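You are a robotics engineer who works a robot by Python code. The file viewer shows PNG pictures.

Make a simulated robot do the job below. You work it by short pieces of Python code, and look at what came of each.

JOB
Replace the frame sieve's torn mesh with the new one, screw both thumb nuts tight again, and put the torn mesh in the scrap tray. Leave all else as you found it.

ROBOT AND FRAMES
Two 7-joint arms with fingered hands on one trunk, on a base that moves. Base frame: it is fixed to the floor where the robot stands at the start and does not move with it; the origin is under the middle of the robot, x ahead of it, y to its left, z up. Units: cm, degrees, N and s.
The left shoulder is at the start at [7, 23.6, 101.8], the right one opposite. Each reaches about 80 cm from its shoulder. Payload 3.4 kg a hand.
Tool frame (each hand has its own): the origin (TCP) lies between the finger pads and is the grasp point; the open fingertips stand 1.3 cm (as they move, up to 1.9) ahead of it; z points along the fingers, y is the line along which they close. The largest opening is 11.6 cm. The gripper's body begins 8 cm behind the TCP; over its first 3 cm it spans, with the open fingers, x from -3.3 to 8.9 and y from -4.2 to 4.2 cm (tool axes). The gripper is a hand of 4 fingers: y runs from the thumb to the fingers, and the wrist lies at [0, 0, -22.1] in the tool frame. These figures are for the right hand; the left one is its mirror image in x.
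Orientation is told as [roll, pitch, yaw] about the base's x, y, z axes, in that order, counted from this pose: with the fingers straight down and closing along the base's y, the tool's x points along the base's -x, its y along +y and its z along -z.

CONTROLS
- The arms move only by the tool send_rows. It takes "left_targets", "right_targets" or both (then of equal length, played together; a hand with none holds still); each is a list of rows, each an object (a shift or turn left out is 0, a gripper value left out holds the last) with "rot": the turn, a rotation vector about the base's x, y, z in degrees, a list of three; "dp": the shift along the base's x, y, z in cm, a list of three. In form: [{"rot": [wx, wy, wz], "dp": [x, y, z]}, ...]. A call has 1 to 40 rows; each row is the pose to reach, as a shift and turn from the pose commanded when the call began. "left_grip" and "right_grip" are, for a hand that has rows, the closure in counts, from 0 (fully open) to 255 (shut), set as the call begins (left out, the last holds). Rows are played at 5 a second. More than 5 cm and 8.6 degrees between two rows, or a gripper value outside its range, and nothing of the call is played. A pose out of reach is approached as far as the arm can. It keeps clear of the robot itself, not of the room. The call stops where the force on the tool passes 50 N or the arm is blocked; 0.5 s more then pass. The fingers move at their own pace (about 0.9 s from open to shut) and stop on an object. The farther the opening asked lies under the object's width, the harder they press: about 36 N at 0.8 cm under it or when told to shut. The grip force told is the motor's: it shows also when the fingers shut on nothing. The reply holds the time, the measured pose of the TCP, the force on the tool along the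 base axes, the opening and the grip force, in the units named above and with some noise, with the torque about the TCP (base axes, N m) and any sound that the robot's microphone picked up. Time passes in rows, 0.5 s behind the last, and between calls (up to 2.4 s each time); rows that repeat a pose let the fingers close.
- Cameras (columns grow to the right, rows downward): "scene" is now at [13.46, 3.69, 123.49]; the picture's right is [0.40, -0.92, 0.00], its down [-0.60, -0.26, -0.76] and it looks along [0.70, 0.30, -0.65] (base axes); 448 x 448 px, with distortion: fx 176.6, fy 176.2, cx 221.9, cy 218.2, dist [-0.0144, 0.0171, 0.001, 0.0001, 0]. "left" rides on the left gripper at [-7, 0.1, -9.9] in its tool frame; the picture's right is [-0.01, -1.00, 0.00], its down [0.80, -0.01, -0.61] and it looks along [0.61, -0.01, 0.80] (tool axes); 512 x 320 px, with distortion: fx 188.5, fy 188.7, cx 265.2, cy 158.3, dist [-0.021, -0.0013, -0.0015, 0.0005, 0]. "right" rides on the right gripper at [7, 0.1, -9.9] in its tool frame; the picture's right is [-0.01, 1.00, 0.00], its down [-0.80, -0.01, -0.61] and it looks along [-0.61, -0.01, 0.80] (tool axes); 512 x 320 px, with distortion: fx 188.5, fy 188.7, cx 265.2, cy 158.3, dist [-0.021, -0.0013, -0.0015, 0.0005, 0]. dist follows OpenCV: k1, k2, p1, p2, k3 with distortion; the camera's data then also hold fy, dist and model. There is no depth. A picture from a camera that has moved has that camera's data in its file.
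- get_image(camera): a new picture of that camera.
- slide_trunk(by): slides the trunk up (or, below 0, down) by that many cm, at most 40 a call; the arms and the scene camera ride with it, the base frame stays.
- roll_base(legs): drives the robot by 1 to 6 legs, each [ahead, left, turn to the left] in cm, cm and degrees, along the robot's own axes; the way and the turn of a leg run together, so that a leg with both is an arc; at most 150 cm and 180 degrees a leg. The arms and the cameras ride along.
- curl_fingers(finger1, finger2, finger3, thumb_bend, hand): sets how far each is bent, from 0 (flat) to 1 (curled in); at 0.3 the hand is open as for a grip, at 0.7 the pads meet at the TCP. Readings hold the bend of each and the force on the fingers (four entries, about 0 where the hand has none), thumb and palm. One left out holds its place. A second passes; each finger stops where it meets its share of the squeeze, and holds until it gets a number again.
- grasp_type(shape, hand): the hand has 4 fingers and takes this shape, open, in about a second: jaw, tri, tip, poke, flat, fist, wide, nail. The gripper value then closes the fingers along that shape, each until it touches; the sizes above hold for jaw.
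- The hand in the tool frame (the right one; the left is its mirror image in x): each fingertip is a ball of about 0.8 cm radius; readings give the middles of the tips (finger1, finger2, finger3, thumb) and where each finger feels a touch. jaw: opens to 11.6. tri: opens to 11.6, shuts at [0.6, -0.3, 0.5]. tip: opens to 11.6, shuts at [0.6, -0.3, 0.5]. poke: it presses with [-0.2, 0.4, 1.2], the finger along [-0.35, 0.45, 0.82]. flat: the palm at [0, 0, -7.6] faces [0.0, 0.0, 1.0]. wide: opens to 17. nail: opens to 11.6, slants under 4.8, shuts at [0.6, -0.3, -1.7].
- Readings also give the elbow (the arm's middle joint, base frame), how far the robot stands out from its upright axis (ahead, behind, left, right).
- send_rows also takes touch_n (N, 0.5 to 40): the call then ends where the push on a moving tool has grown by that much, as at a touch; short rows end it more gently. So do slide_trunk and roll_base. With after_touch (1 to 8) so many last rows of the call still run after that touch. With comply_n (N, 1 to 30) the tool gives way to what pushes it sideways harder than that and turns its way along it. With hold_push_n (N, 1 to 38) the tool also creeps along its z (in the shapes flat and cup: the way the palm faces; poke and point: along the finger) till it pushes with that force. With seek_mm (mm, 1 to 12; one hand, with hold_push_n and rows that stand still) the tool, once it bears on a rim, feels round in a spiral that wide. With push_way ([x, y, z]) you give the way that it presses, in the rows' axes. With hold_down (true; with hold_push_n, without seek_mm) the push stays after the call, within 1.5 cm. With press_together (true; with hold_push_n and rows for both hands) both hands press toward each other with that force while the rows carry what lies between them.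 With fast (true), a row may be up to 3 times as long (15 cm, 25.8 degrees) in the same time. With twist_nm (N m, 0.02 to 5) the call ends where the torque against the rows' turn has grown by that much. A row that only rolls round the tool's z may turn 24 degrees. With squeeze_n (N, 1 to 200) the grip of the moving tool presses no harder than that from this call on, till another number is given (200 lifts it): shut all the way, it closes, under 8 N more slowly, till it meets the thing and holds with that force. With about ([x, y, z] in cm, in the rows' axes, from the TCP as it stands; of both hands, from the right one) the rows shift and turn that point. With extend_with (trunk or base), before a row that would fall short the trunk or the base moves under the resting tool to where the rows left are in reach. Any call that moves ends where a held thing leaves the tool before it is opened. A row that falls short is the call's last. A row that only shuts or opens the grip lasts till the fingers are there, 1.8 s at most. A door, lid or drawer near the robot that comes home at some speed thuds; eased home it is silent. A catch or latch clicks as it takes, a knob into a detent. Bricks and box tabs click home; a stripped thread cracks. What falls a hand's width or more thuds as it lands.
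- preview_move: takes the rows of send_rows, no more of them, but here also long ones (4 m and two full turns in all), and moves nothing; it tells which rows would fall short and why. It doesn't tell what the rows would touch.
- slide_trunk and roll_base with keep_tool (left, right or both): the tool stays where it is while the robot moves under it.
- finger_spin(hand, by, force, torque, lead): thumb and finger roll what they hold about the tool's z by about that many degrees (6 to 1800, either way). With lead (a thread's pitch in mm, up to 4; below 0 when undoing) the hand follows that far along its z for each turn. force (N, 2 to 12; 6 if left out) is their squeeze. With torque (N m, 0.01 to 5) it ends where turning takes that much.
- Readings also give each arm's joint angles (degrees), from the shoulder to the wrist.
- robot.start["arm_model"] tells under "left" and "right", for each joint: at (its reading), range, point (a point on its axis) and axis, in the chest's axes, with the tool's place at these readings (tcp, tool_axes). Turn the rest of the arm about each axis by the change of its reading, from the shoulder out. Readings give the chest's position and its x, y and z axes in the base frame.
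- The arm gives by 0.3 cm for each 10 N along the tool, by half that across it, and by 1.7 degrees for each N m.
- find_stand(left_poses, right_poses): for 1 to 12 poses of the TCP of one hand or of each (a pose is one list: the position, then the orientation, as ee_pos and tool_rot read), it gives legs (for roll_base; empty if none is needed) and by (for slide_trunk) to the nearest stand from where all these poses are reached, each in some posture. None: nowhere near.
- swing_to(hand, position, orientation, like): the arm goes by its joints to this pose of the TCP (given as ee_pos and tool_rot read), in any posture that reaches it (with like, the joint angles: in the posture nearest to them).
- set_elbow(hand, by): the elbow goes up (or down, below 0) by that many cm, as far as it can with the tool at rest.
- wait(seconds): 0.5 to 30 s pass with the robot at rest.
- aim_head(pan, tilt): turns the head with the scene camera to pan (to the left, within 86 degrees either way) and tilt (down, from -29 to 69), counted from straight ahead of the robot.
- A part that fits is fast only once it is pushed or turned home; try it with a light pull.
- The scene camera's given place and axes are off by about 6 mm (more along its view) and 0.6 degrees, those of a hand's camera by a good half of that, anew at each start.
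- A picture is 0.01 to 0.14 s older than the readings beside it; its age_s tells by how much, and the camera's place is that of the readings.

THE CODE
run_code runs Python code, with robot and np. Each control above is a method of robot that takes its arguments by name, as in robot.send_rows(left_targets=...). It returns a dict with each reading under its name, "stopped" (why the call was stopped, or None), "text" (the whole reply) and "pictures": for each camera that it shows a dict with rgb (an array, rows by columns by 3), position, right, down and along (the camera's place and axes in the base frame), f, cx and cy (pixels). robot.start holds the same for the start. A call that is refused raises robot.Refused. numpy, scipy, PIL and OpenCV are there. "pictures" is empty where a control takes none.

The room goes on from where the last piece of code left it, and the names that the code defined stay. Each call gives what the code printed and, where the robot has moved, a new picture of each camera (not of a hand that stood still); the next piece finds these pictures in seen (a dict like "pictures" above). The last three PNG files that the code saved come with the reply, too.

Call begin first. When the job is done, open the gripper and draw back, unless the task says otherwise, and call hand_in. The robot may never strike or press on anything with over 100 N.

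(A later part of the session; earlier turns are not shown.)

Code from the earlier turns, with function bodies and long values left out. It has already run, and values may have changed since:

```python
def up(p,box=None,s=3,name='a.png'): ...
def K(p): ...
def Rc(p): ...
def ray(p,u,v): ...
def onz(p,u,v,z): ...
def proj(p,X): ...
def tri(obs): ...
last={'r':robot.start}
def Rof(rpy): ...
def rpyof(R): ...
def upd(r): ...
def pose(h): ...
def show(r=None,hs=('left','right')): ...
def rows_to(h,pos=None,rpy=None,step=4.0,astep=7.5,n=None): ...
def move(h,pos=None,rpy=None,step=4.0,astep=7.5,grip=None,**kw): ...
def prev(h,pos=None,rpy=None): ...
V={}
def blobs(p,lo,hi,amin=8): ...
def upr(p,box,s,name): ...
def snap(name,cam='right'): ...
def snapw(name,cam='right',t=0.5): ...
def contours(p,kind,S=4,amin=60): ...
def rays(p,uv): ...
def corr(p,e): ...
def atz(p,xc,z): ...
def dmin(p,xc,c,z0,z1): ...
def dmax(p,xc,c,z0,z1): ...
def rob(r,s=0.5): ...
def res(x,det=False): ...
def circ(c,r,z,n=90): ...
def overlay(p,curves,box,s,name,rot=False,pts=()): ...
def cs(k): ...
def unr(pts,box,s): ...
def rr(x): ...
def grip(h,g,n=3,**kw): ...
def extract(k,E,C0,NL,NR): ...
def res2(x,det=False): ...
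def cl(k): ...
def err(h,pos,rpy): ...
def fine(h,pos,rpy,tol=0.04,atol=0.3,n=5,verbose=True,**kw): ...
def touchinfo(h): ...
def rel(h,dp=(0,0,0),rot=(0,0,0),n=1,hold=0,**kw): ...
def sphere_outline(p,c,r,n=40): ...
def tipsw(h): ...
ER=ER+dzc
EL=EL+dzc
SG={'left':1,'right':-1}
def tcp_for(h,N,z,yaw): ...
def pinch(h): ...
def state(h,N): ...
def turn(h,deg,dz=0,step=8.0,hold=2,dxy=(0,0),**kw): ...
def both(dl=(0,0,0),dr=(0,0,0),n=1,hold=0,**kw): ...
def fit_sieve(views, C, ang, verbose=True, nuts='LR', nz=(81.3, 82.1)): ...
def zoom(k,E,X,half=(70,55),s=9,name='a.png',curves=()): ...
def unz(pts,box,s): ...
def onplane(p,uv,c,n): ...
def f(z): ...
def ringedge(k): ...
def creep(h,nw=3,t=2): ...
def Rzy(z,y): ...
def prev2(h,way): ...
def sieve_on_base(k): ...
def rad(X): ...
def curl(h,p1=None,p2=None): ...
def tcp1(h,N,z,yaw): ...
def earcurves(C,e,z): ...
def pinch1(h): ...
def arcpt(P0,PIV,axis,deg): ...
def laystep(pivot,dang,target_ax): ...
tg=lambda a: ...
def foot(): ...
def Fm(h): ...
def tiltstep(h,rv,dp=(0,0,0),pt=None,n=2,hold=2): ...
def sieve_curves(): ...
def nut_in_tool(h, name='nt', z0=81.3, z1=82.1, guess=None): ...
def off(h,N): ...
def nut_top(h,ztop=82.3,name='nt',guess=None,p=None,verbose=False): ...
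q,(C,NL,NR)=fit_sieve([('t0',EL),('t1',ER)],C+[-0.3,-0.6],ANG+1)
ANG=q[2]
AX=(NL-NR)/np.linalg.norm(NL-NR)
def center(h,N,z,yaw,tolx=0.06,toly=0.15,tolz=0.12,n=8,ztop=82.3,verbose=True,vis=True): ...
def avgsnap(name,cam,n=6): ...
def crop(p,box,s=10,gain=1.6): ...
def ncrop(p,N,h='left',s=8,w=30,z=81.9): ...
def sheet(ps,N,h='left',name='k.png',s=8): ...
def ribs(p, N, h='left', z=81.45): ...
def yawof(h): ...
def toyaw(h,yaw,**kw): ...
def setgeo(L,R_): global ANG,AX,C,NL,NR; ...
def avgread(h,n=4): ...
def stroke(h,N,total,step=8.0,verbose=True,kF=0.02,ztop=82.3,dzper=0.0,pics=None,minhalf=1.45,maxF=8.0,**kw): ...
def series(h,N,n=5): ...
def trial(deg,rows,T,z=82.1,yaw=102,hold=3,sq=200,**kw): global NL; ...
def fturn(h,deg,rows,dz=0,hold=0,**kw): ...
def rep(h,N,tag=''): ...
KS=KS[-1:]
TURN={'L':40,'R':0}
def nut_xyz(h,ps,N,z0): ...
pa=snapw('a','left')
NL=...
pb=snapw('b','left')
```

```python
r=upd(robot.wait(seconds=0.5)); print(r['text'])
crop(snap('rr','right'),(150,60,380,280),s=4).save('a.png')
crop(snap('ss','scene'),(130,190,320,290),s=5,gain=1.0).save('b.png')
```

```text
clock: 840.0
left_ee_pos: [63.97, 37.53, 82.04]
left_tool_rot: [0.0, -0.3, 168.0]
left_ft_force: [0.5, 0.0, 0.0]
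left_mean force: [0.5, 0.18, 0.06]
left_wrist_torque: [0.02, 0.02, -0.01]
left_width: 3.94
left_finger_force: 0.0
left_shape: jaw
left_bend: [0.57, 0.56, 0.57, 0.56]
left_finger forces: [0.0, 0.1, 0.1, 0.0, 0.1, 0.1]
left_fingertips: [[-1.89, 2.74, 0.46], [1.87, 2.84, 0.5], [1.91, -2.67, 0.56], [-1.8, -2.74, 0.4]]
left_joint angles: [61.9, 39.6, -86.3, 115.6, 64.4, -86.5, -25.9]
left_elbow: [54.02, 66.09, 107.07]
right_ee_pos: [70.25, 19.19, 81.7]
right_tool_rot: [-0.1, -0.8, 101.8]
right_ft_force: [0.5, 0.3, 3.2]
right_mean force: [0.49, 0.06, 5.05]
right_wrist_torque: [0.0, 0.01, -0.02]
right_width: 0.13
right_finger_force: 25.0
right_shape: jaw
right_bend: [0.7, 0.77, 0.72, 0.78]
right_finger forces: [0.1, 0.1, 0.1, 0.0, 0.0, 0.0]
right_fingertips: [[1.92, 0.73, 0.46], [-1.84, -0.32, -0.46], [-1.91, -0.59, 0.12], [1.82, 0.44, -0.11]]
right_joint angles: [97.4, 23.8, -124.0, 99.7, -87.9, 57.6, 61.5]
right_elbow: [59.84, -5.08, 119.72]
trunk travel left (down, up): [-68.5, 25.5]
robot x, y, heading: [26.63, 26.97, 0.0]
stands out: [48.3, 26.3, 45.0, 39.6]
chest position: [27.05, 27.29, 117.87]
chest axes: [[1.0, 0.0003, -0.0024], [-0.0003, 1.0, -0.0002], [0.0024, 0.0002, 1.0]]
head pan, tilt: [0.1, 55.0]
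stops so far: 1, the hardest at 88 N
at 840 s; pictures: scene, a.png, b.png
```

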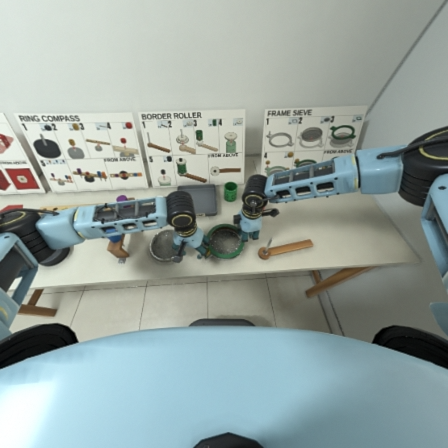

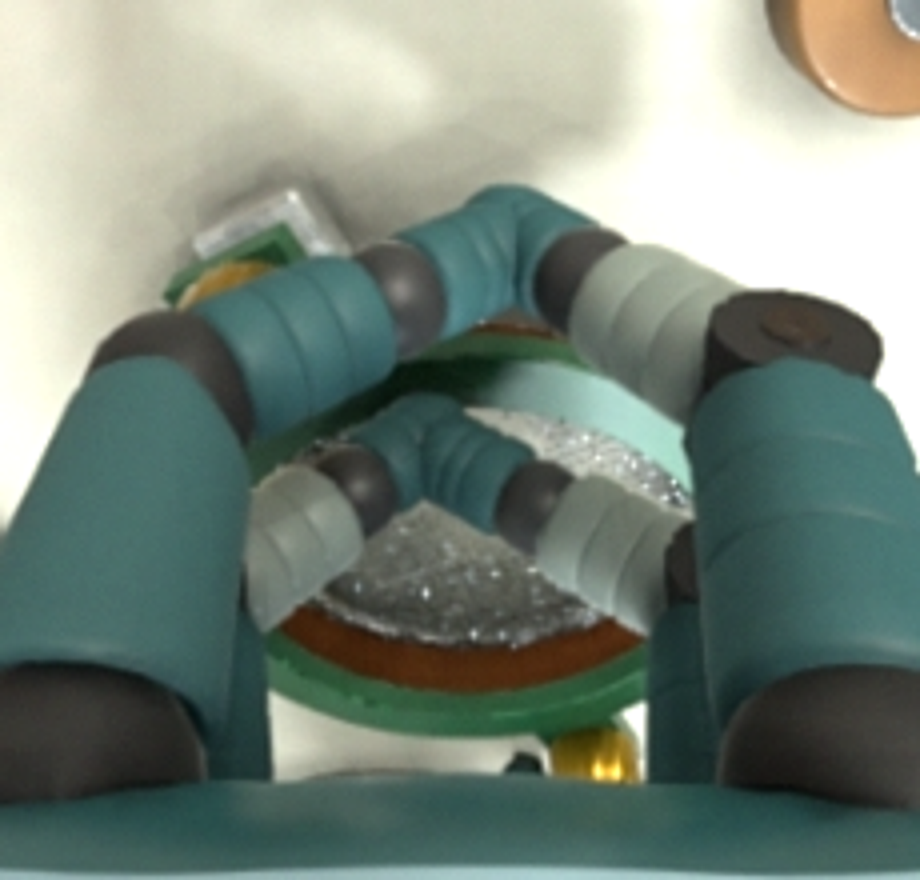

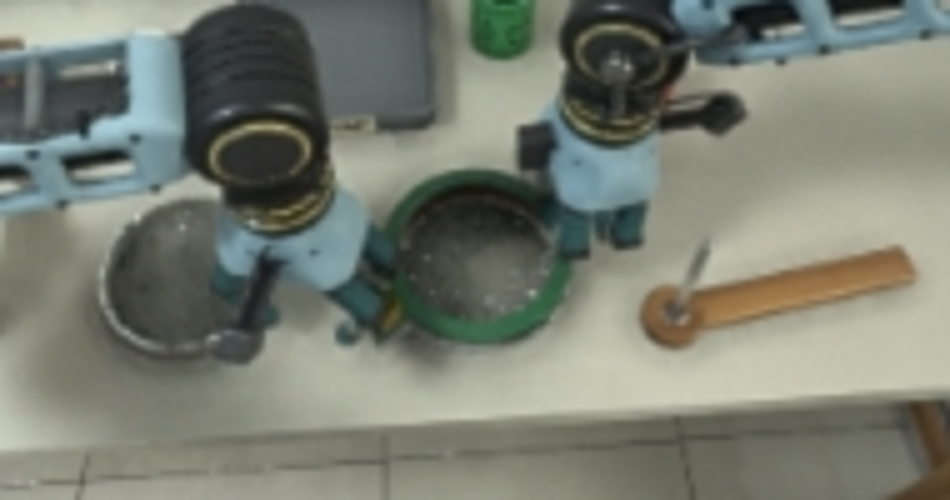

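```python
r=both((0,0,4),(0,0,4),n=4,hold=1); print(r['stopped'],r['left_ft_force'],r['right_ft_force'])
grip('right',165,n=4)
toyaw('left',120)
move('left',pose('left')[0]+[0,0,2],[0,0,120]); move('right',pose('right')[0]+[0,0,2],[0,0,110])
snapw('l1','left'); snap('r1','right'); snap('s1','scene')
for k,E in (('l1',EL),('r1',ER)):
    p=corr(V[k],E)
    for c in contours(V[k],'yellow'):
        if len(c)>15: print(k,len(c),atz(p,rays(p,c),81.7).mean(0))
```

```text
None [-0.3, 0.0, 0.2] [0.0, -0.5, -0.7]
l1 182 [73.56 20.3 ]
l1 562 [70.03 25.24]
l1 292 [63.46 33.52]
r1 310 [-24.83  62.83]
r1 200 [63.53 33.15]
r1 624 [67.28 28.93]
r1 324 [73.71 19.66]
at 847 s; pictures: scene, right, left
```

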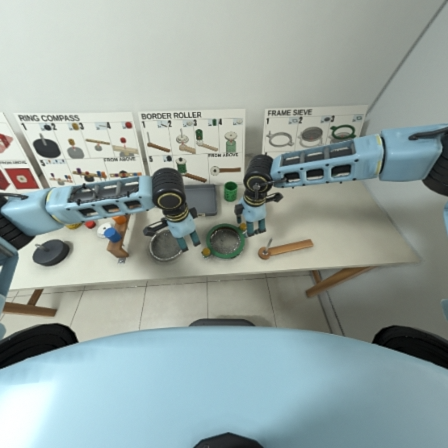

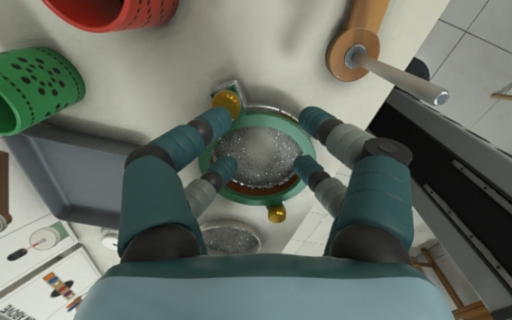

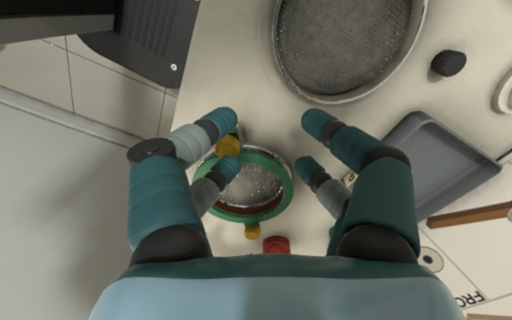

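```python
nl=nut_top('left',p=V['l1'],guess=np.array([63.5,33.4]),verbose=True); nr=nut_top('right',p=V['r1'],guess=np.array([73.6,19.9]),verbose=True); print(nl,nr,np.linalg.norm(nl-nr))
setgeo(nl,nr)
q,g=fit_sieve([('l1',EL),('r1',ER)],C,ANG)
# where are the cups?
crop(V['s1'],(130,170,320,290),s=5,gain=1.0).save('b.png')
yl=90+ANG
move('left',tcp_for('left',NL,86,yl),[0,0,yl]); move('right',tcp_for('right',NR,88,yl-10),[0,0,yl-10])
snapw('l1','left'); snap('r1','right')
nl=nut_top('left',p=V['l1'],guess=NL,verbose=True); nr=nut_top('right',p=V['r1'],guess=NR,verbose=True); print(nl,nr,np.linalg.norm(nl-nr))
p=corr(V['r1'],ER); im=p['rgb'].astype(int); m=(im[...,0]>1.9*im[...,1])&(im[...,0]>80); 
vv,uu=np.nonzero(m); sel=vv<120; P=atz(p,rays(p,np.c_[uu[sel],vv[sel]].astype(float)),78.1); print(len(P),np.sort(np.linalg.norm(P-NR,axis=1))[:200:40])
```

```text
46 0.04763375163797079
57 0.02827942576858966
[63.42 33.54] [73.72 19.72] 17.23412802235093
C [68.57 26.63] ANG 36.708599925578454
fit [68.63 26.64 37.72] n 681 mad 0.068 L [63.53 33.24] R [73.74 20.04]
83 0.02070019435879078
81 0.027646367724663667
[63.49 33.24] [73.6  19.97] 16.68249230927323
1788 [8.07 8.25 8.37 8.48 8.65]
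at 849 s; pictures: scene, right, left, b.png
```

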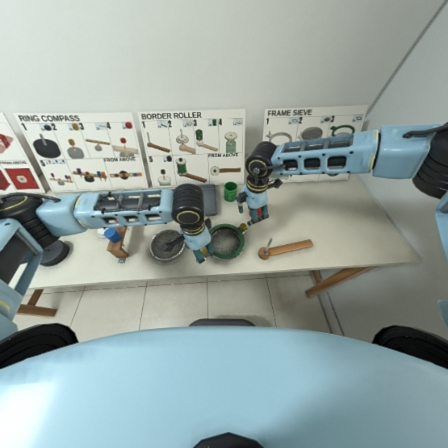

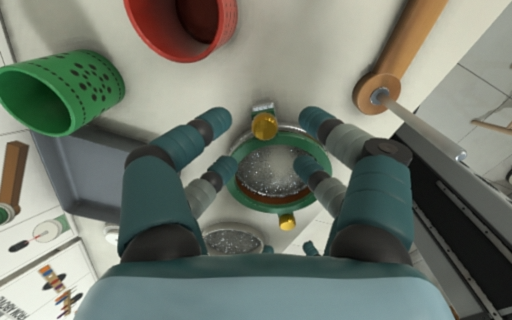

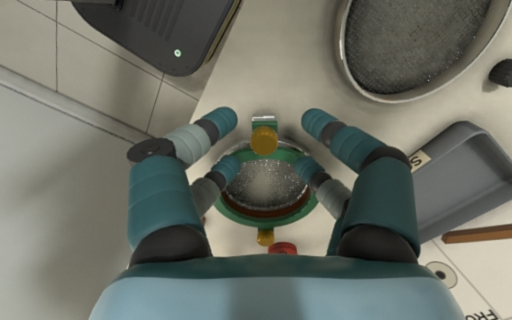

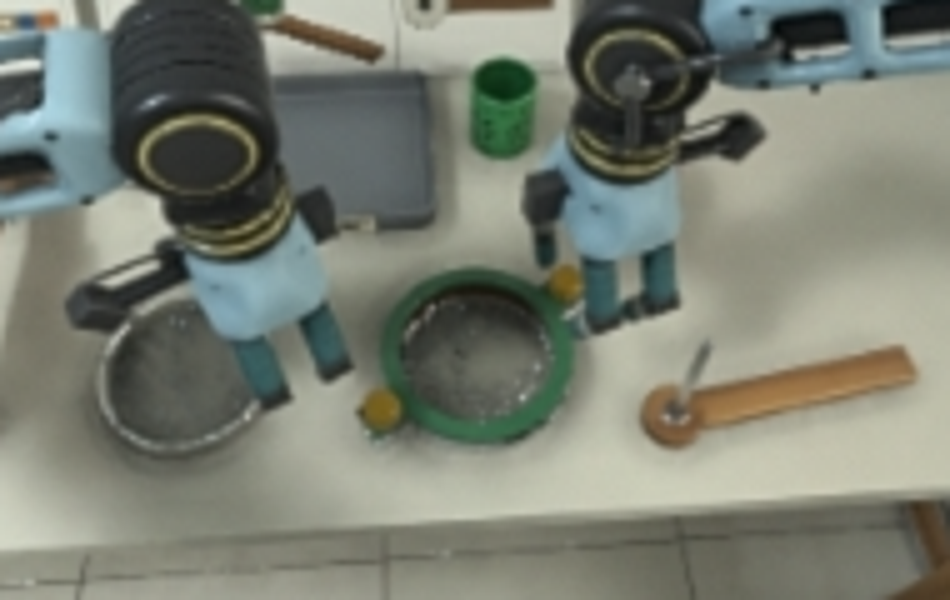

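```python
setgeo(nl,nr)
def down(h,N,z,yaw,**kw):
    r=move(h,tcp_for(h,N,z,yaw),[0,0,yaw],step=1.0,touch_n=3,**kw)
    if r['stopped']: raise RuntimeError('touched '+h)
    return r
def cen(h,N,z,yaw,tolx=0.08,toly=0.18,tolz=0.12,n=8,ztop=82.3,verbose=False,maxmove=0.6):
    N0=np.array(N,float)
    for i in range(n):
        n_=nut_top(h,ztop,guess=N)
        if n_ is not None and np.linalg.norm(n_-N)<0.8: N=n_ if i==0 else 0.5*(N+n_)
        if np.linalg.norm(N-N0)>maxmove: raise RuntimeError(f'nut moved {N0} -> {N}')
        T=tcp_for(h,N,z,yaw); dp,rv=err(h,T,[0,0,yaw]); o=pose(h)[1].T@dp
        if last['r'][h+'_ft_force'][2]>2.5: raise RuntimeError(f'bearing on something {last["r"][h+"_ft_force"]}')
        if abs(o[0])<tolx and abs(o[1])<toly and abs(o[2])<tolz and np.linalg.norm(rv)<0.9: break
        r=upd(robot.send_rows(**{h+'_targets':[{'dp':(dp*0.8).tolist(),'rot':(rv*0.8).tolist()}]*2}))
    if verbose: print(' centred',i,'off',o,'N',N)
    return N
yl=90+ANG; yr=112
grip('left',168,n=2); grip('right',168,n=2)
down('left',NL,82.4,yl); NL=cen('left',NL,82.35,yl,verbose=True)
move('right',tcp_for('right',NR,88,yr),[0,0,yr]); down('right',NR,82.4,yr); NR=cen('right',NR,82.35,yr,verbose=True)
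def two(rowsL,rowsR,**kw):
    r=upd(robot.send_rows(left_targets=rowsL,right_targets=rowsR,**kw))
    if r['stopped']: print('STOP',r['stopped'])
    return r
Z=lambda n:[{'dp':[0,0,0]}]*n
r=two(Z(6),Z(6),left_grip=255,right_grip=255,squeeze_n=8); touchinfo('left'); touchinfo('right')
```

```text
C [68.55 26.61] ANG 37.294821982735535
 centred 1 off [-0.01 -0.08  0.  ] N [63.48 33.12]
 centred 6 off [ 0.06 -0.03  0.02] N [73.61 20.05]
  ff [0.0, 7.2, 6.8, 0.0, 0.1, 0.1] tips [[-1.92, 0.45, 0.46], [1.93, 1.69, 0.49], [1.89, -1.97, 0.41], [-1.88, -0.68, 0.49]] mean [-0.33, 0.11, -0.32]
  touch tool [None, [1.86, 1.14, 0.45], [1.9, -1.45, 0.38], None] world [None, [62.51, 32.48, 81.92], [64.59, 34.02, 81.99], None]
  ff [0.0, 6.8, 6.6, 0.0, 0.1, 0.0] tips [[1.93, 0.71, 0.36], [-1.9, 1.85, 0.55], [-1.89, -1.78, 0.37], [1.85, -0.48, 0.21]] mean [-0.2, -0.17, -0.49]
  touch tool [None, [-1.83, 1.31, 0.42], [-1.77, -1.29, 0.42], None] world [None, [72.36, 19.53, 81.92], [74.78, 20.46, 81.94], None]
at 866 s; pictures: scene, right, left
```

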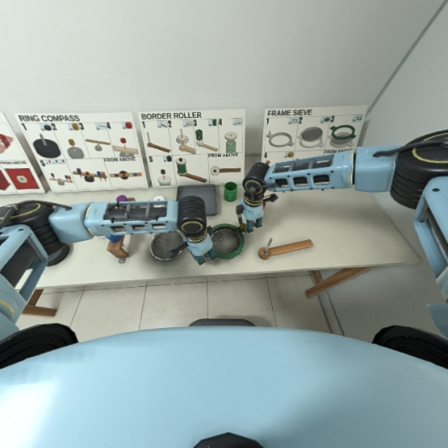

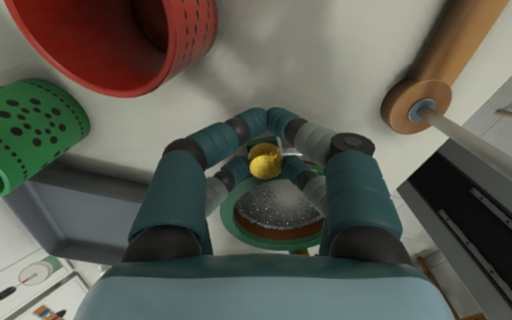

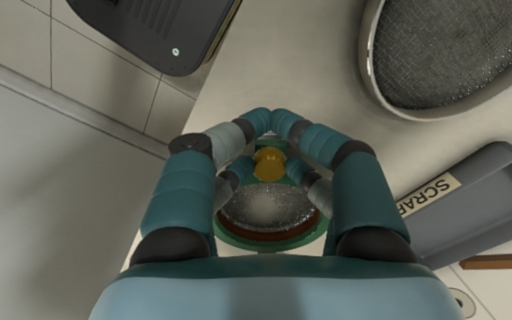

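```python
def rigid_rows(h,C0,C1,dang,n,dz=0):
    p,R=pose(h); rows=[]
    for i in range(1,n+1):
        f=i/n; a=np.radians(dang*f); M=np.array([[np.cos(a),-np.sin(a)],[np.sin(a),np.cos(a)]])
        q=C0+(C1-C0)*f+M@(p[:2]-C0); rows.append({'dp':[*(q-p[:2]).tolist(),dz*f],'rot':[0,0,dang*f]})
    return rows
C1=np.array([67.9,29.4]); dang=11-ANG
r=two(rigid_rows('left',C,C1,dang,10),rigid_rows('right',C,C1,dang,10)); print(r['left_ft_force'],r['right_ft_force'],r['left_finger forces'],r['right_finger forces'])
r=two(Z(3),Z(3),left_grip=168,right_grip=168)
nl=nut_top('left'); nr=nut_top('right'); print(nl,nr,np.linalg.norm(nl-nr)); setgeo(nl,nr)
```

```text
[0.5, 1.1, -1.1] [1.0, -0.9, 0.1] [0.1, 0.0, 0.0, 0.0, 0.1, 0.0] [0.0, 0.0, 0.0, 0.0, 2.3, 0.0]
Traceback (most recent call last):
  File "code118", line 10, in <module>
    nl=nut_top('left'); nr=nut_top('right'); print(nl,nr,np.linalg.norm(nl-nr)); setgeo(nl,nr)
                                                                        ~~^~~
TypeError: unsupported operand type(s) for -: 'float' and 'NoneType'
at 872 s; pictures: scene, right, left
```

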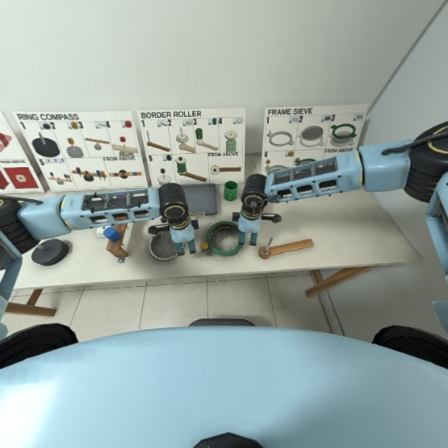

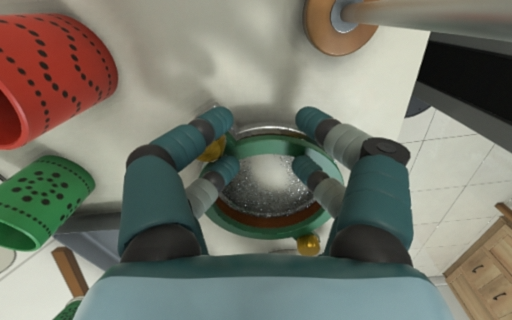

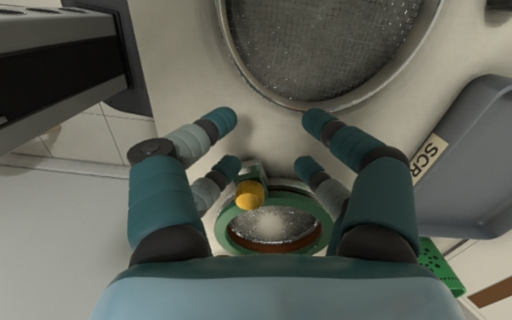

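```python
r=both((0,0,4),(0,0,4),n=4,hold=1); print(r['stopped'],r['left_ft_force'],r['right_ft_force'])
def locate(Cg=None,ang=None):
    snapw('l1','left'); snap('r1','right')
    best=None
    for da in (0,-10,10):
        for dc in ((0,0),(0,1),(0,-1),(1,0),(-1,0)):
            try: q,g=fit_sieve([('l1',EL),('r1',ER)],(C if Cg is None else Cg)+np.array(dc),(ANG if ang is None else ang)+da,verbose=False)
            except Exception as e: continue
            if best is None: best=[]
            best.append(q)
    b=np.array(best); q=np.median(b,0); print('spread',np.percentile(np.abs(b-q),70,axis=0))
    q,g=fit_sieve([('l1',EL),('r1',ER)],q[:2],q[2]); setgeo(g[1],g[2])
locate(np.array([68.3,27.3]),33)
overlay(corr(V['r1'],ER),sieve_curves(),(150,60,380,280),4,'a.png')
```

```text
None [0.3, 0.4, 0.5] [-0.8, 0.1, 1.0]
spread [0.74 0.2  6.81]
fit [69.37 26.59 28.15] n 680 mad 0.059 L [65.44 33.94] R [73.31 19.23]
C [69.37 26.59] ANG 28.146104844305878
at 874 s; pictures: scene, right, left, a.png
```

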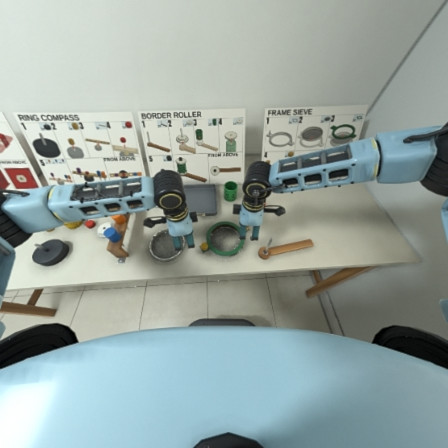

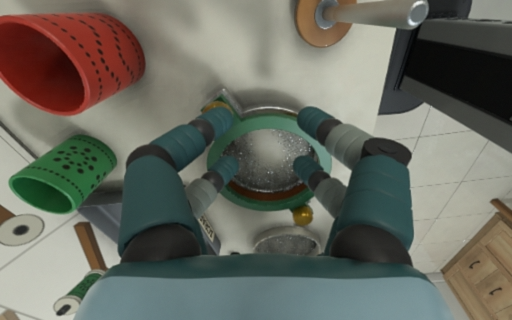

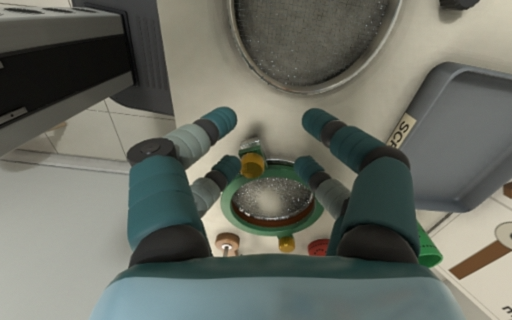

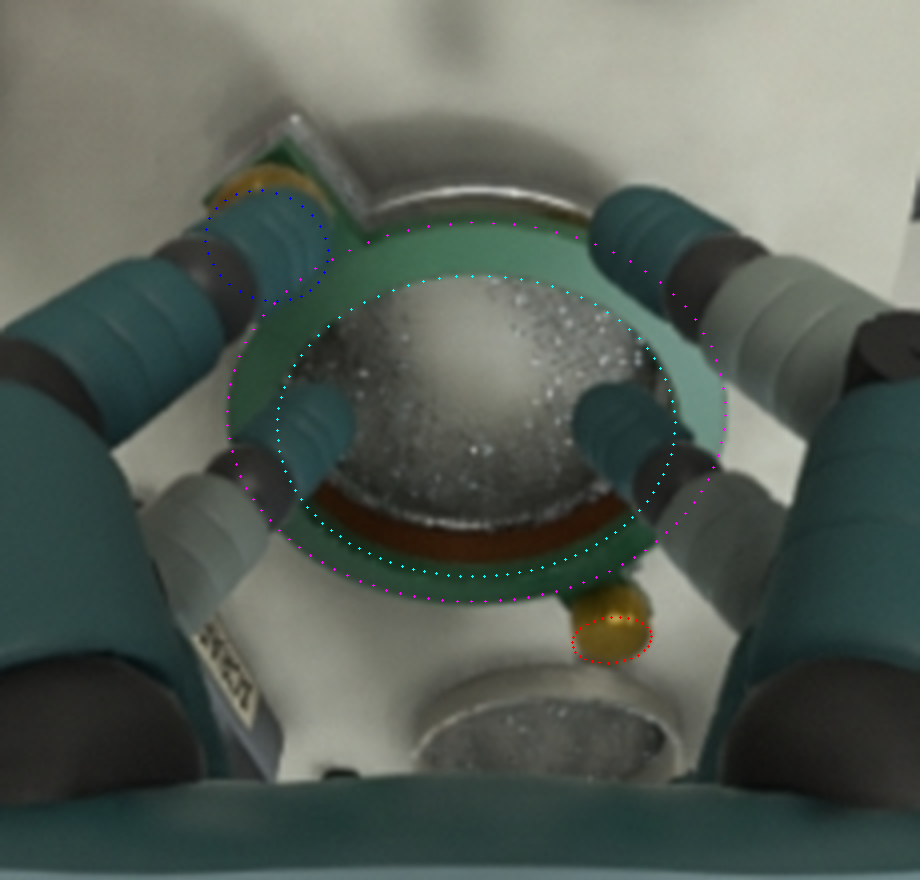

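```python
yl=90+ANG
move('left',tcp_for('left',NL,86,yl),[0,0,yl]); move('right',tcp_for('right',NR,86.5,yl),[0,0,yl])
snapw('l1','left'); snap('r1','right')
nl=nut_top('left',p=V['l1'],guess=NL,verbose=True); nr=nut_top('right',p=V['r1'],guess=NR,verbose=True); print(nl,nr,np.linalg.norm(nl-nr)); setgeo(nl,nr)
yl=90+ANG
# clearance of the right knuckle to the red cup
T=tcp_for('right',C-8.3*AX,80.85,yl); Rm=Rof([0,0,yl]); K=[(T+Rm@np.array([sx*3.1,sy*6.7,0]))[:2] for sx in (1,-1) for sy in (1,-1)]
print(np.array(K),[np.linalg.norm(k-np.array([82,13.5])).round(1) for k in K],[np.linalg.norm(k-np.array([64,12.7])).round(1) for k in K])
```

```text
84 0.019360671647957517
84 0.025337263507267282
[65.53 34.06] [73.4  19.21] 16.804965503875735
C [69.46 26.64] ANG 27.957305082740323
[[69.78 11.75]
 [81.62 18.03]
 [66.87 17.22]
 [78.71 23.51]] [np.float64(12.3), np.float64(4.5), np.float64(15.6), np.float64(10.5)] [np.float64(5.9), np.float64(18.4), np.float64(5.4), np.float64(18.3)]
at 877 s; pictures: scene, right, left
```

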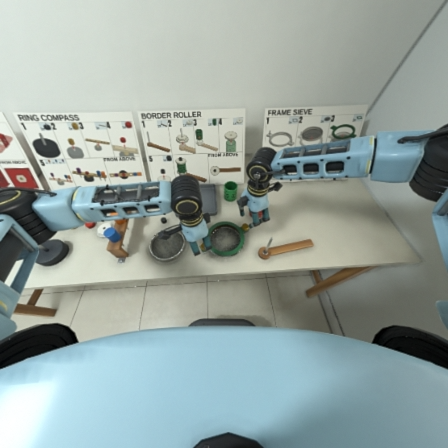

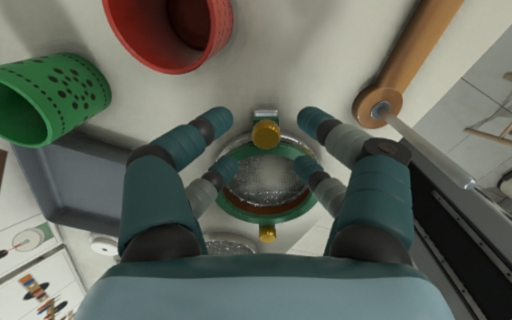

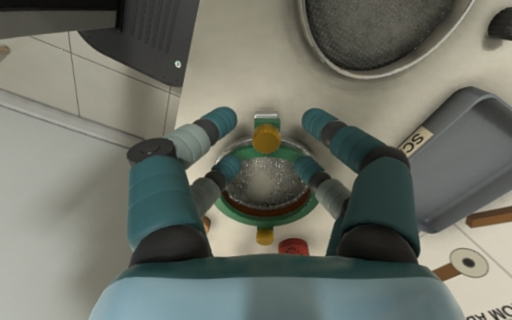

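```python
def ear_grip(h,rr=8.2,z=80.85):
    s=1 if h=='left' else -1; y=90+ANG; N=C+s*rr*AX
    move(h,tcp_for(h,N,max(83.5,pose(h)[0][2]),y),[0,0,y]); down(h,N,z,y); fine(h,tcp_for(h,N,z,y),[0,0,y],tol=0.12,atol=0.7,n=4,verbose=False)
    print(h,'at',pinch(h),'F',last['r'][h+'_ft_force'])
ear_grip('left'); ear_grip('right')
r=two(Z(5),Z(5),left_grip=255,right_grip=255,squeeze_n=15); touchinfo('left'); touchinfo('right')
assert min(r['left_finger forces'][1:3]+r['right_finger forces'][1:3])>8
C1=np.array([67.9,29.4]); dang=11-ANG
r=two(rigid_rows('left',C,C1,dang,8),rigid_rows('right',C,C1,dang,8)); touchinfo('left'); touchinfo('right')
r=two(Z(3),Z(3),left_grip=168,right_grip=168)
nl=nut_top('left'); nr=nut_top('right'); print(nl,nr,np.linalg.norm(nl-nr)); setgeo(nl,nr)
```

```text
left at [65.61 33.9  80.36] F [-0.2, 0.1, -0.7]
right at [73.23 19.37 80.37] F [-0.4, -0.3, 0.0]
  ff [0.0, 12.7, 12.6, 0.0, 0.1, 0.1] tips [[-1.85, 0.71, 0.41], [1.86, 1.81, 0.37], [1.88, -1.57, 0.39], [-1.8, -0.29, 0.31]] mean [0.07, 0.04, -0.76]
  touch tool [None, [1.88, 1.32, 0.3], [1.83, -1.09, 0.43], None] world [None, [64.38, 33.29, 80.53], [66.5, 34.46, 80.4], None]
  ff [0.1, 13.2, 13.3, 0.1, 0.1, 0.1] tips [[1.88, 0.67, 0.52], [-1.92, 1.68, 0.45], [-1.88, -1.79, 0.42], [1.87, -0.39, 0.38]] mean [0.09, 0.12, -0.52]
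  touch tool [None, [-1.78, 1.26, 0.39], [-1.74, -1.28, 0.35], None] world [None, [72.21, 18.66, 80.47], [74.47, 19.82, 80.51], None]
  ff [0.1, 11.6, 11.5, 0.1, 0.0, 0.1] tips [[-1.82, 0.64, 0.3], [1.85, 1.49, 0.27], [1.89, -1.45, 0.3], [-1.74, -0.13, 0.23]] mean None
  touch tool [None, [1.91, 1.28, 0.22], [1.88, -1.04, 0.28], None] world [None, [64.96, 37.31, 80.55], [67.24, 37.78, 80.49], None]
  ff [0.1, 11.7, 11.7, 0.0, 0.0, 0.0] tips [[1.89, 0.47, 0.47], [-1.99, 1.38, 0.34], [-1.88, -1.46, 0.39], [1.9, -0.14, 0.22]] mean None
  touch tool [None, [-1.91, 1.14, 0.34], [-1.89, -1.13, 0.31], None] world [None, [68.36, 20.9, 80.55], [70.59, 21.31, 80.57], None]
Traceback (most recent call last):
  File "code121", line 11, in <module>
    nl=nut_top('left'); nr=nut_top('right'); print(nl,nr,np.linalg.norm(nl-nr)); setgeo(nl,nr)
  File "code95", line 7, in nut_top
    yc=rays(p,np.vstack(cs_)[::2])
  File "code15", line 11, in rays
    x=cv2.undistortPoints(np.array(uv,float).reshape(-1,1,2),K(p),np.array(p['dist'],float))[:,0]
                                                             ~^^^
TypeError: 'list' object is not callable
at 891 s; pictures: scene, right, left
```

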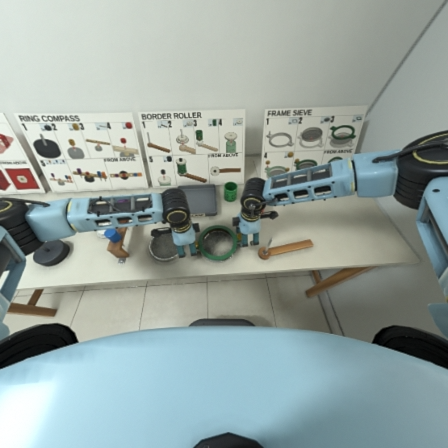

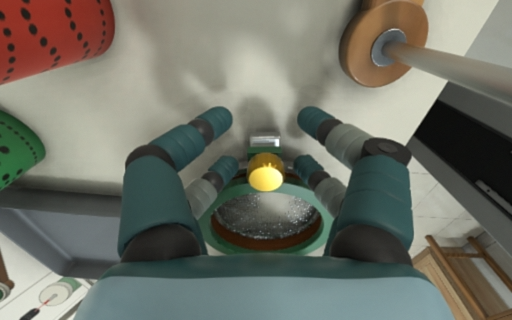

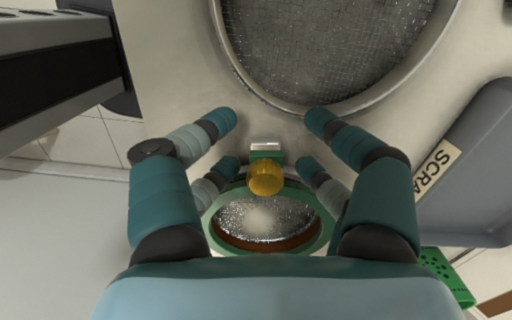

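```python
print({k:v for k,v in V['r1'].items() if k!='rgb'})
def K(p): return np.array([[p['f'],0,p['cx']],[0,p.get('fy',p['f']),p['cy']],[0,0,1.]])
nl=nut_top('left'); nr=nut_top('right'); print(nl,nr,np.linalg.norm(nl-nr)); setgeo(nl,nr)
```

```text
{'position': array([77.65, 11.49, 96.46]), 'right': array([-0.89, -0.46,  0.01]), 'down': array([-0.37,  0.71,  0.6 ]), 'along': array([-0.28,  0.53, -0.8 ]), 'f': 188.5, 'cx': 265.2, 'cy': 158.3, 'fy': 188.7, 'dist': array([-0.02, -0.  , -0.  ,  0.  ,  0.  ]), 'model': 'radial', 'age_s': 0.027}
[66.22 37.39] [69.67 21.02] 16.728380830469902
C [67.94 29.2 ] ANG 11.9184945708311
at 891 s; pictures: none, as the robot has not moved
```

```python
ear_grip('right',8.0); grip('right',255,n=5,squeeze_n=22); touchinfo('right')
move('left',tcp_for('left',NL,82.45,102),[0,0,102],step=1.0)
def chk(h):
    r=last['r']; ff=r[h+'_finger forces']
    if min(ff[1:3])<0.4*min(r[h+'_finger_force'],30): raise RuntimeError(f'{h} lost its pinch {ff}')
NL=cen('left',NL,82.4,102); toyaw('left',78); NL=cen('left',NL,82.4,78,verbose=True)
grip('left',255,n=4,squeeze_n=200); NL=rep('left',NL,'closed'); chk('left')
fturn('left',48,2); NL=rep('left',NL,'turned')
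grip('left',168,n=3); chk('right'); TURN['L']=88
toyaw('left',102); NL=cen('left',NL,82.4,102); KS=[KS[-1],avgsnap('k0','left',4)]; sheet(KS,NL)
```

```text
right at [69.64 21.3  80.38] F [0.5, 0.2, -0.1]
  ff [0.0, 18.7, 17.8, 0.0, 0.1, 0.1] tips [[1.91, 0.39, 0.36], [-1.94, 1.39, 0.28], [-1.95, -1.27, 0.35], [1.82, -0.19, 0.22]] mean [-0.14, -0.03, -0.09]
  touch tool [None, [-1.92, 1.29, 0.35], [-1.95, -1.08, 0.28], None] world [None, [68.34, 21.09, 80.48], [70.66, 21.61, 80.55], None]
 centred 4 off [-0.02  0.02  0.09] N [66.2  37.19]
closed yaw 78.1 off [-0.06  0.1 ] Tz 0.04 Ft [ 0.1  1.2 -0. ] ff [30.6, 30.5] half 1.42 z 82.49 Fo [0.5, 0.3, 0.1] N [66.14 37.24]  []
turned yaw 126.1 off [-0.09 -0.09] Tz -0.02 Ft [-1.  -0.2 -9.6] ff [9.7, 0.1] half 0.79 z 82.93 Fo [-1.5, 1.1, 1.2] N [66.14 37.24]  []
at 912 s; pictures: scene, right, left, k.png
```

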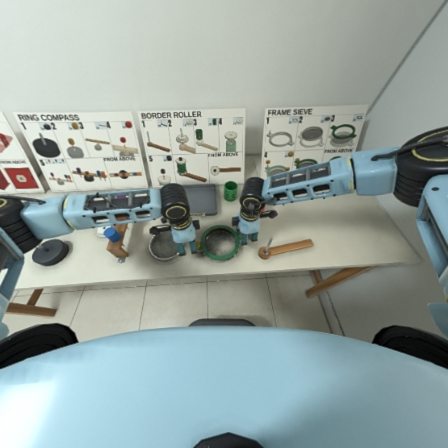

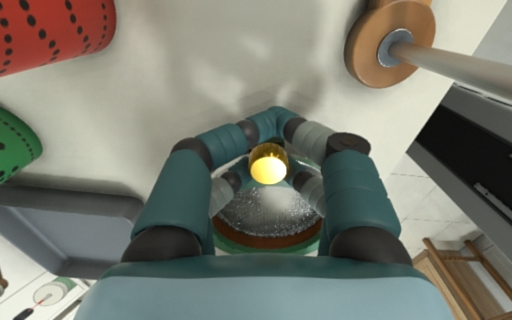

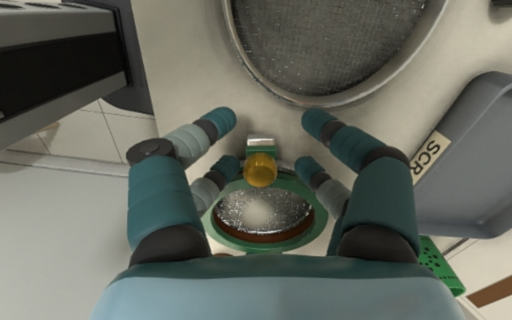

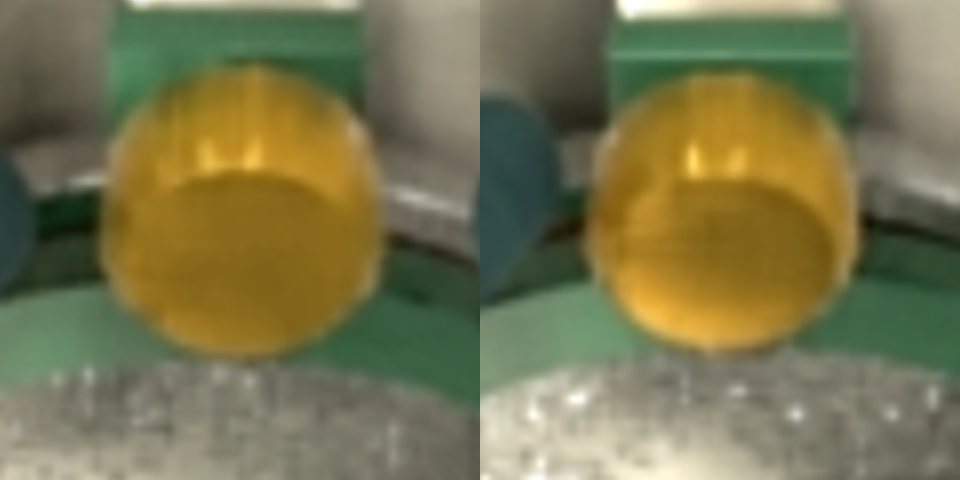

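```python
r=upd(robot.wait(seconds=0.5)); print(r['text'])
crop(avgsnap('rr','right',4),(190,90,340,240),s=6).save('a.png')
crop(avgsnap('ss','scene',4),(160,200,290,275),s=7,gain=1.0).save('b.png')
print(nut_top('right',guess=NR),NR, nut_top('left',guess=NL))
```

```text
clock: 912.6
left_ee_pos: [65.86, 39.12, 82.49]
left_tool_rot: [0.1, 0.1, 101.8]
left_ft_force: [-0.1, 0.0, -0.4]
left_mean force: [-0.26, -0.27, 0.05]
left_wrist_torque: [0.01, -0.04, 0.02]
left_width: 3.94
left_finger_force: 0.2
left_shape: jaw
left_bend: [0.56, 0.56, 0.57, 0.56]
left_finger forces: [0.0, 0.0, 0.1, 0.0, 0.0, 0.0]
left_fingertips: [[-1.89, 2.74, 0.51], [1.92, 2.79, 0.5], [1.89, -2.8, 0.44], [-1.82, -2.8, 0.44]]
left_joint angles: [70.2, 41.8, -92.7, 113.9, 69.9, -81.7, -94.3]
left_elbow: [54.75, 66.94, 109.96]
right_ee_pos: [69.9, 19.48, 80.78]
right_tool_rot: [-0.1, -0.1, 102.0]
right_ft_force: [-1.2, 0.2, 0.7]
right_mean force: [-0.8, 0.18, 0.34]
right_wrist_torque: [0.01, 0.03, 0.01]
right_width: 0.37
right_finger_force: 22.0
right_shape: jaw
right_bend: [0.7, 0.66, 0.68, 0.76]
right_finger forces: [0.0, 18.6, 17.9, 0.0, 0.1, 0.0]
right_fingertips: [[1.85, 0.72, 0.5], [-1.85, 1.47, 0.35], [-1.93, -1.21, 0.26], [1.78, 0.28, 0.04]]
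right_touch: [-, [-1.95, 1.34, 0.32], [-1.86, -1.04, 0.23], -]
right_joint angles: [96.6, 22.6, -124.1, 99.5, -89.0, 57.8, 62.9]
right_elbow: [59.84, -4.65, 119.19]
trunk travel left (down, up): [-68.4, 25.6]
robot x, y, heading: [26.63, 26.97, 0.0]
stands out: [48.2, 26.3, 45.8, 39.0]
chest position: [27.08, 27.3, 117.74]
chest axes: [[1.0, 0.0003, -0.0027], [-0.0003, 1.0, -0.0003], [0.0027, 0.0003, 1.0]]
head pan, tilt: [0.1, 55.0]
stops so far: 1, the hardest at 88 N
[69.55 20.26] [69.67 21.04] [65.81 36.42]
at 913 s; pictures: scene, a.png, b.png
```

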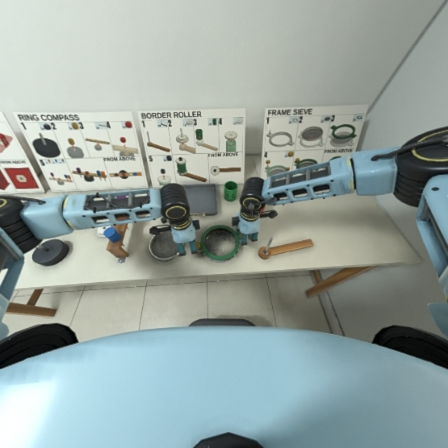

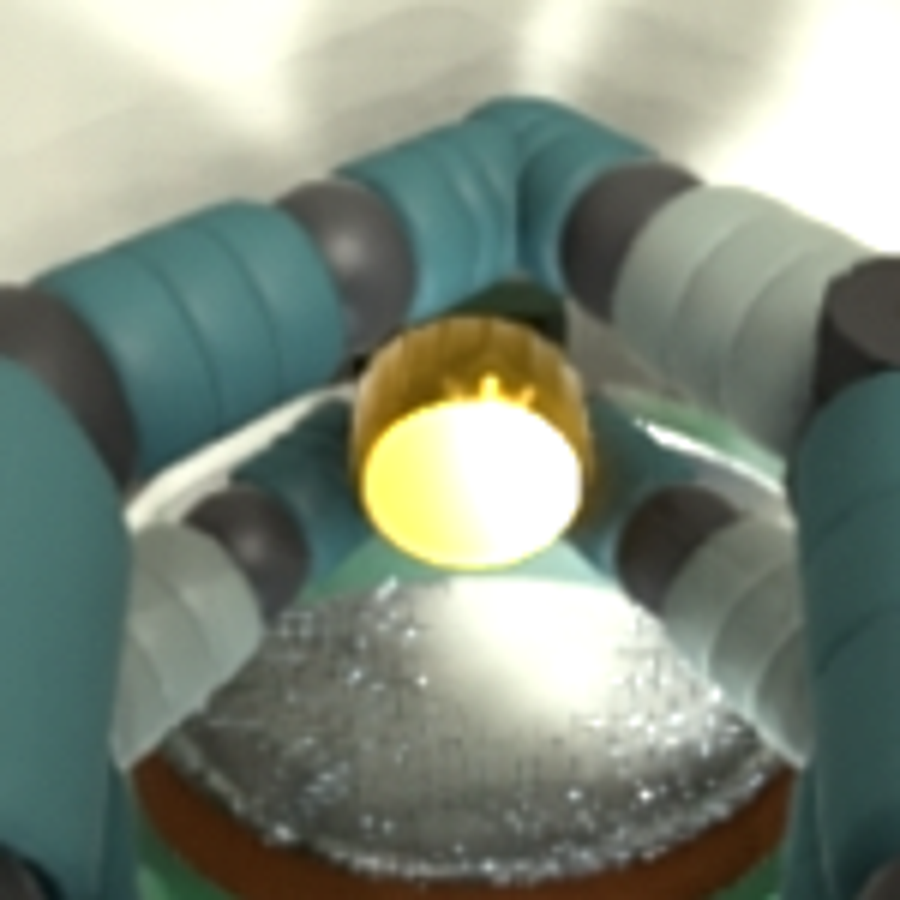

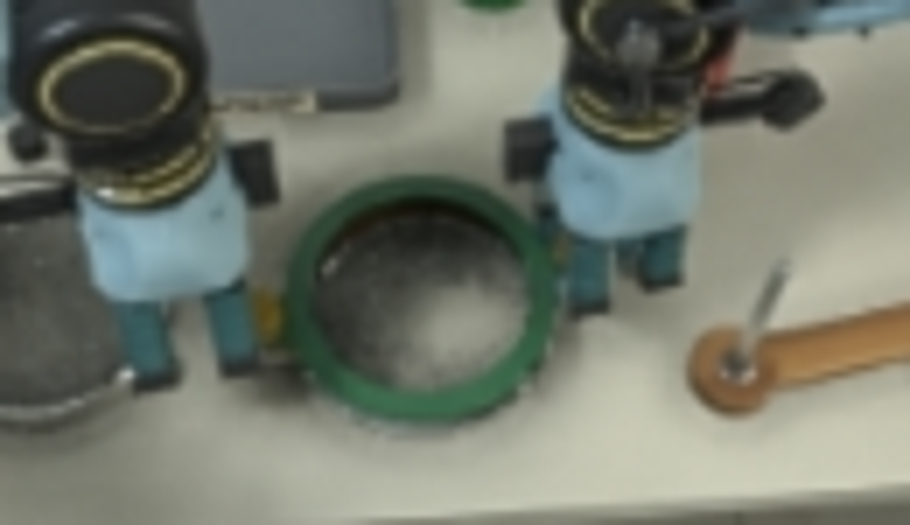

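```python
grip('right',168,n=3)
rel('left',dp=(0,0,3),n=2)
def sep(h):
    t=np.array(last['r'][h+'_fingertips']); return np.linalg.norm(t[0]-t[3]).round(2),np.linalg.norm(t[1]-t[2]).round(2),t[:,1:].tolist(),last['r'][h+'_bend']
for sq in (8,15,36,8):
    grip('left',255,n=5,squeeze_n=sq); print(sq,sep('left'))
    upd(robot.wait(seconds=3)); print('   3s',sep('left'))
    rel('left',dp=(0,0,1),n=2); rel('left',dp=(0,0,-1),n=2); print('   moved',sep('left'))
    grip('left',168,n=3)
```

```text
8 (np.float64(1.14), np.float64(1.18), [[0.76, 0.54], [0.48, 0.53], [-0.7, 0.49], [-0.37, 0.38]], [0.71, 0.71, 0.71, 0.7])
   3s (np.float64(1.04), np.float64(1.18), [[0.66, 0.33], [0.48, 0.53], [-0.7, 0.49], [-0.37, 0.38]], [0.71, 0.71, 0.71, 0.7])
   moved (np.float64(1.04), np.float64(1.18), [[0.66, 0.33], [0.48, 0.53], [-0.7, 0.49], [-0.37, 0.38]], [0.71, 0.71, 0.71, 0.7])
15 (np.float64(0.97), np.float64(0.96), [[0.61, 0.43], [0.43, 0.49], [-0.53, 0.53], [-0.35, 0.44]], [0.71, 0.72, 0.71, 0.7])
   3s (np.float64(0.97), np.float64(0.96), [[0.61, 0.43], [0.43, 0.49], [-0.53, 0.53], [-0.35, 0.44]], [0.71, 0.72, 0.71, 0.7])
   moved (np.float64(0.97), np.float64(0.96), [[0.61, 0.43], [0.43, 0.49], [-0.53, 0.53], [-0.35, 0.44]], [0.71, 0.72, 0.71, 0.7])
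36 (np.float64(0.79), np.float64(0.9), [[0.44, 0.49], [0.62, 0.43], [-0.28, 0.43], [-0.33, 0.34]], [0.71, 0.71, 0.72, 0.7])
   3s (np.float64(0.83), np.float64(0.9), [[0.44, 0.49], [0.62, 0.43], [-0.28, 0.43], [-0.35, 0.25]], [0.71, 0.71, 0.72, 0.7])
   moved (np.float64(0.83), np.float64(0.9), [[0.44, 0.49], [0.62, 0.43], [-0.28, 0.43], [-0.35, 0.25]], [0.71, 0.71, 0.72, 0.7])
8 (np.float64(1.09), np.float64(1.12), [[0.58, 0.47], [0.72, 0.35], [-0.4, 0.41], [-0.51, 0.53]], [0.71, 0.7, 0.72, 0.7])
   3s (np.float64(1.09), np.float64(1.12), [[0.58, 0.47], [0.72, 0.35], [-0.4, 0.41], [-0.51, 0.53]], [0.71, 0.7, 0.72, 0.7])
   moved (np.float64(1.09), np.float64(1.12), [[0.58, 0.47], [0.72, 0.35], [-0.4, 0.41], [-0.51, 0.53]], [0.71, 0.7, 0.72, 0.7])
at 949 s; pictures: scene, right, left
```

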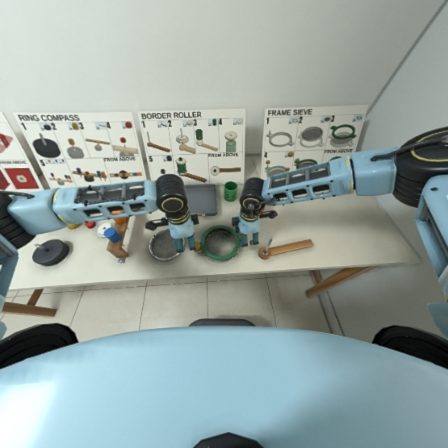

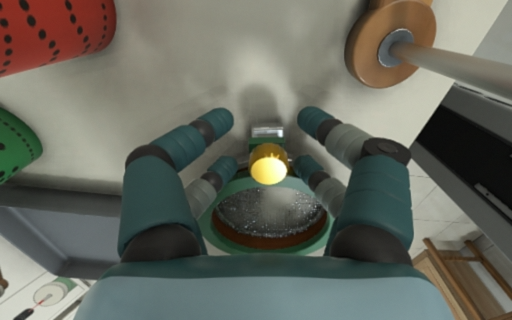

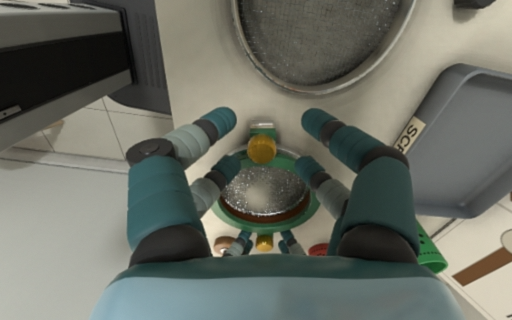

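```python
nl=nut_top('left',guess=np.array([65.8,36.4])); nr=nut_top('right',guess=np.array([69.55,20.26])); print(nl,nr,np.linalg.norm(nl-nr)); setgeo(nl,nr)
def ear_grip(h,rr=7.7,z=80.85):
    s=1 if h=='left' else -1; y=90+ANG; N=C+s*rr*AX
    if pose(h)[0][2]>81.5: move(h,tcp_for(h,N,max(83.5,pose(h)[0][2]),y),[0,0,y]); down(h,N,z,y)
    fine(h,tcp_for(h,N,z,y),[0,0,y],tol=0.12,atol=0.7,n=4,verbose=False)
    print(h,'at',pinch(h),'F',last['r'][h+'_ft_force'])
ear_grip('right',7.9); grip('right',255,n=4,squeeze_n=18); print(sep('right'),last['r']['right_finger forces'])
def go(h,deg,rows,sq,dz=0,pre=2,hold=0,**kw):
    p,R=pose(h); ab=R@np.array([SG[h]*1.9,0,0.45])
    rr=[{'dp':[0,0,0]}]*pre+[{'dp':[0,0,dz*(i+1)/rows],'rot':[0,0,deg*(i+1)/rows]} for i in range(rows)]; rr+=[rr[-1]]*hold
    if abs(deg)/rows>8.5: kw['fast']=True
    return upd(robot.send_rows(**{h+'_targets':rr,h+'_grip':255},about=ab.tolist(),squeeze_n=sq,**kw))
move('left',tcp_for('left',NL,84,102),[0,0,102]); down('left',NL,82.2,102)
toyaw('left',67); NL=cen('left',NL,82.1,67,verbose=True)
go('left',70,4,15); NL=rep('left',NL,'turned'); print(sep('left'),sep('right'))
grip('left',168,n=2); chk('right'); TURN['L']+=70
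toyaw('left',102); NL=cen('left',NL,82.2,102); KS=[KS[-1],avgsnap('k0','left',4)]; sheet(KS,NL)
```

```text
[65.78 36.5 ] [69.64 20.2 ] 16.751427556167158
C [67.71 28.35] ANG 13.328998154641146
right at [69.5  20.74 80.31] F [0.8, -0.1, 0.2]
(np.float64(0.77), np.float64(3.18), [[0.4, 0.4], [1.55, 0.34], [-1.63, 0.4], [-0.35, 0.34]], [0.72, 0.65, 0.65, 0.72]) [0.0, 15.6, 15.2, 0.0, 0.0, 0.1]
Traceback (most recent call last):
  File "code126", line 14, in <module>
    toyaw('left',67); NL=cen('left',NL,82.1,67,verbose=True)
                         ~~~^^^^^^^^^^^^^^^^^^^^^^^^^^^^^^^^
  File "code117", line 11, in cen
    if np.linalg.norm(N-N0)>maxmove: raise RuntimeError(f'nut moved {N0} -> {N}')
                                     ^^^^^^^^^^^^^^^^^^^^^^^^^^^^^^^^^^^^^^^^^^^^
RuntimeError: nut moved [65.78 36.47] -> [65.93 35.74]
at 956 s; pictures: scene, right, left
```

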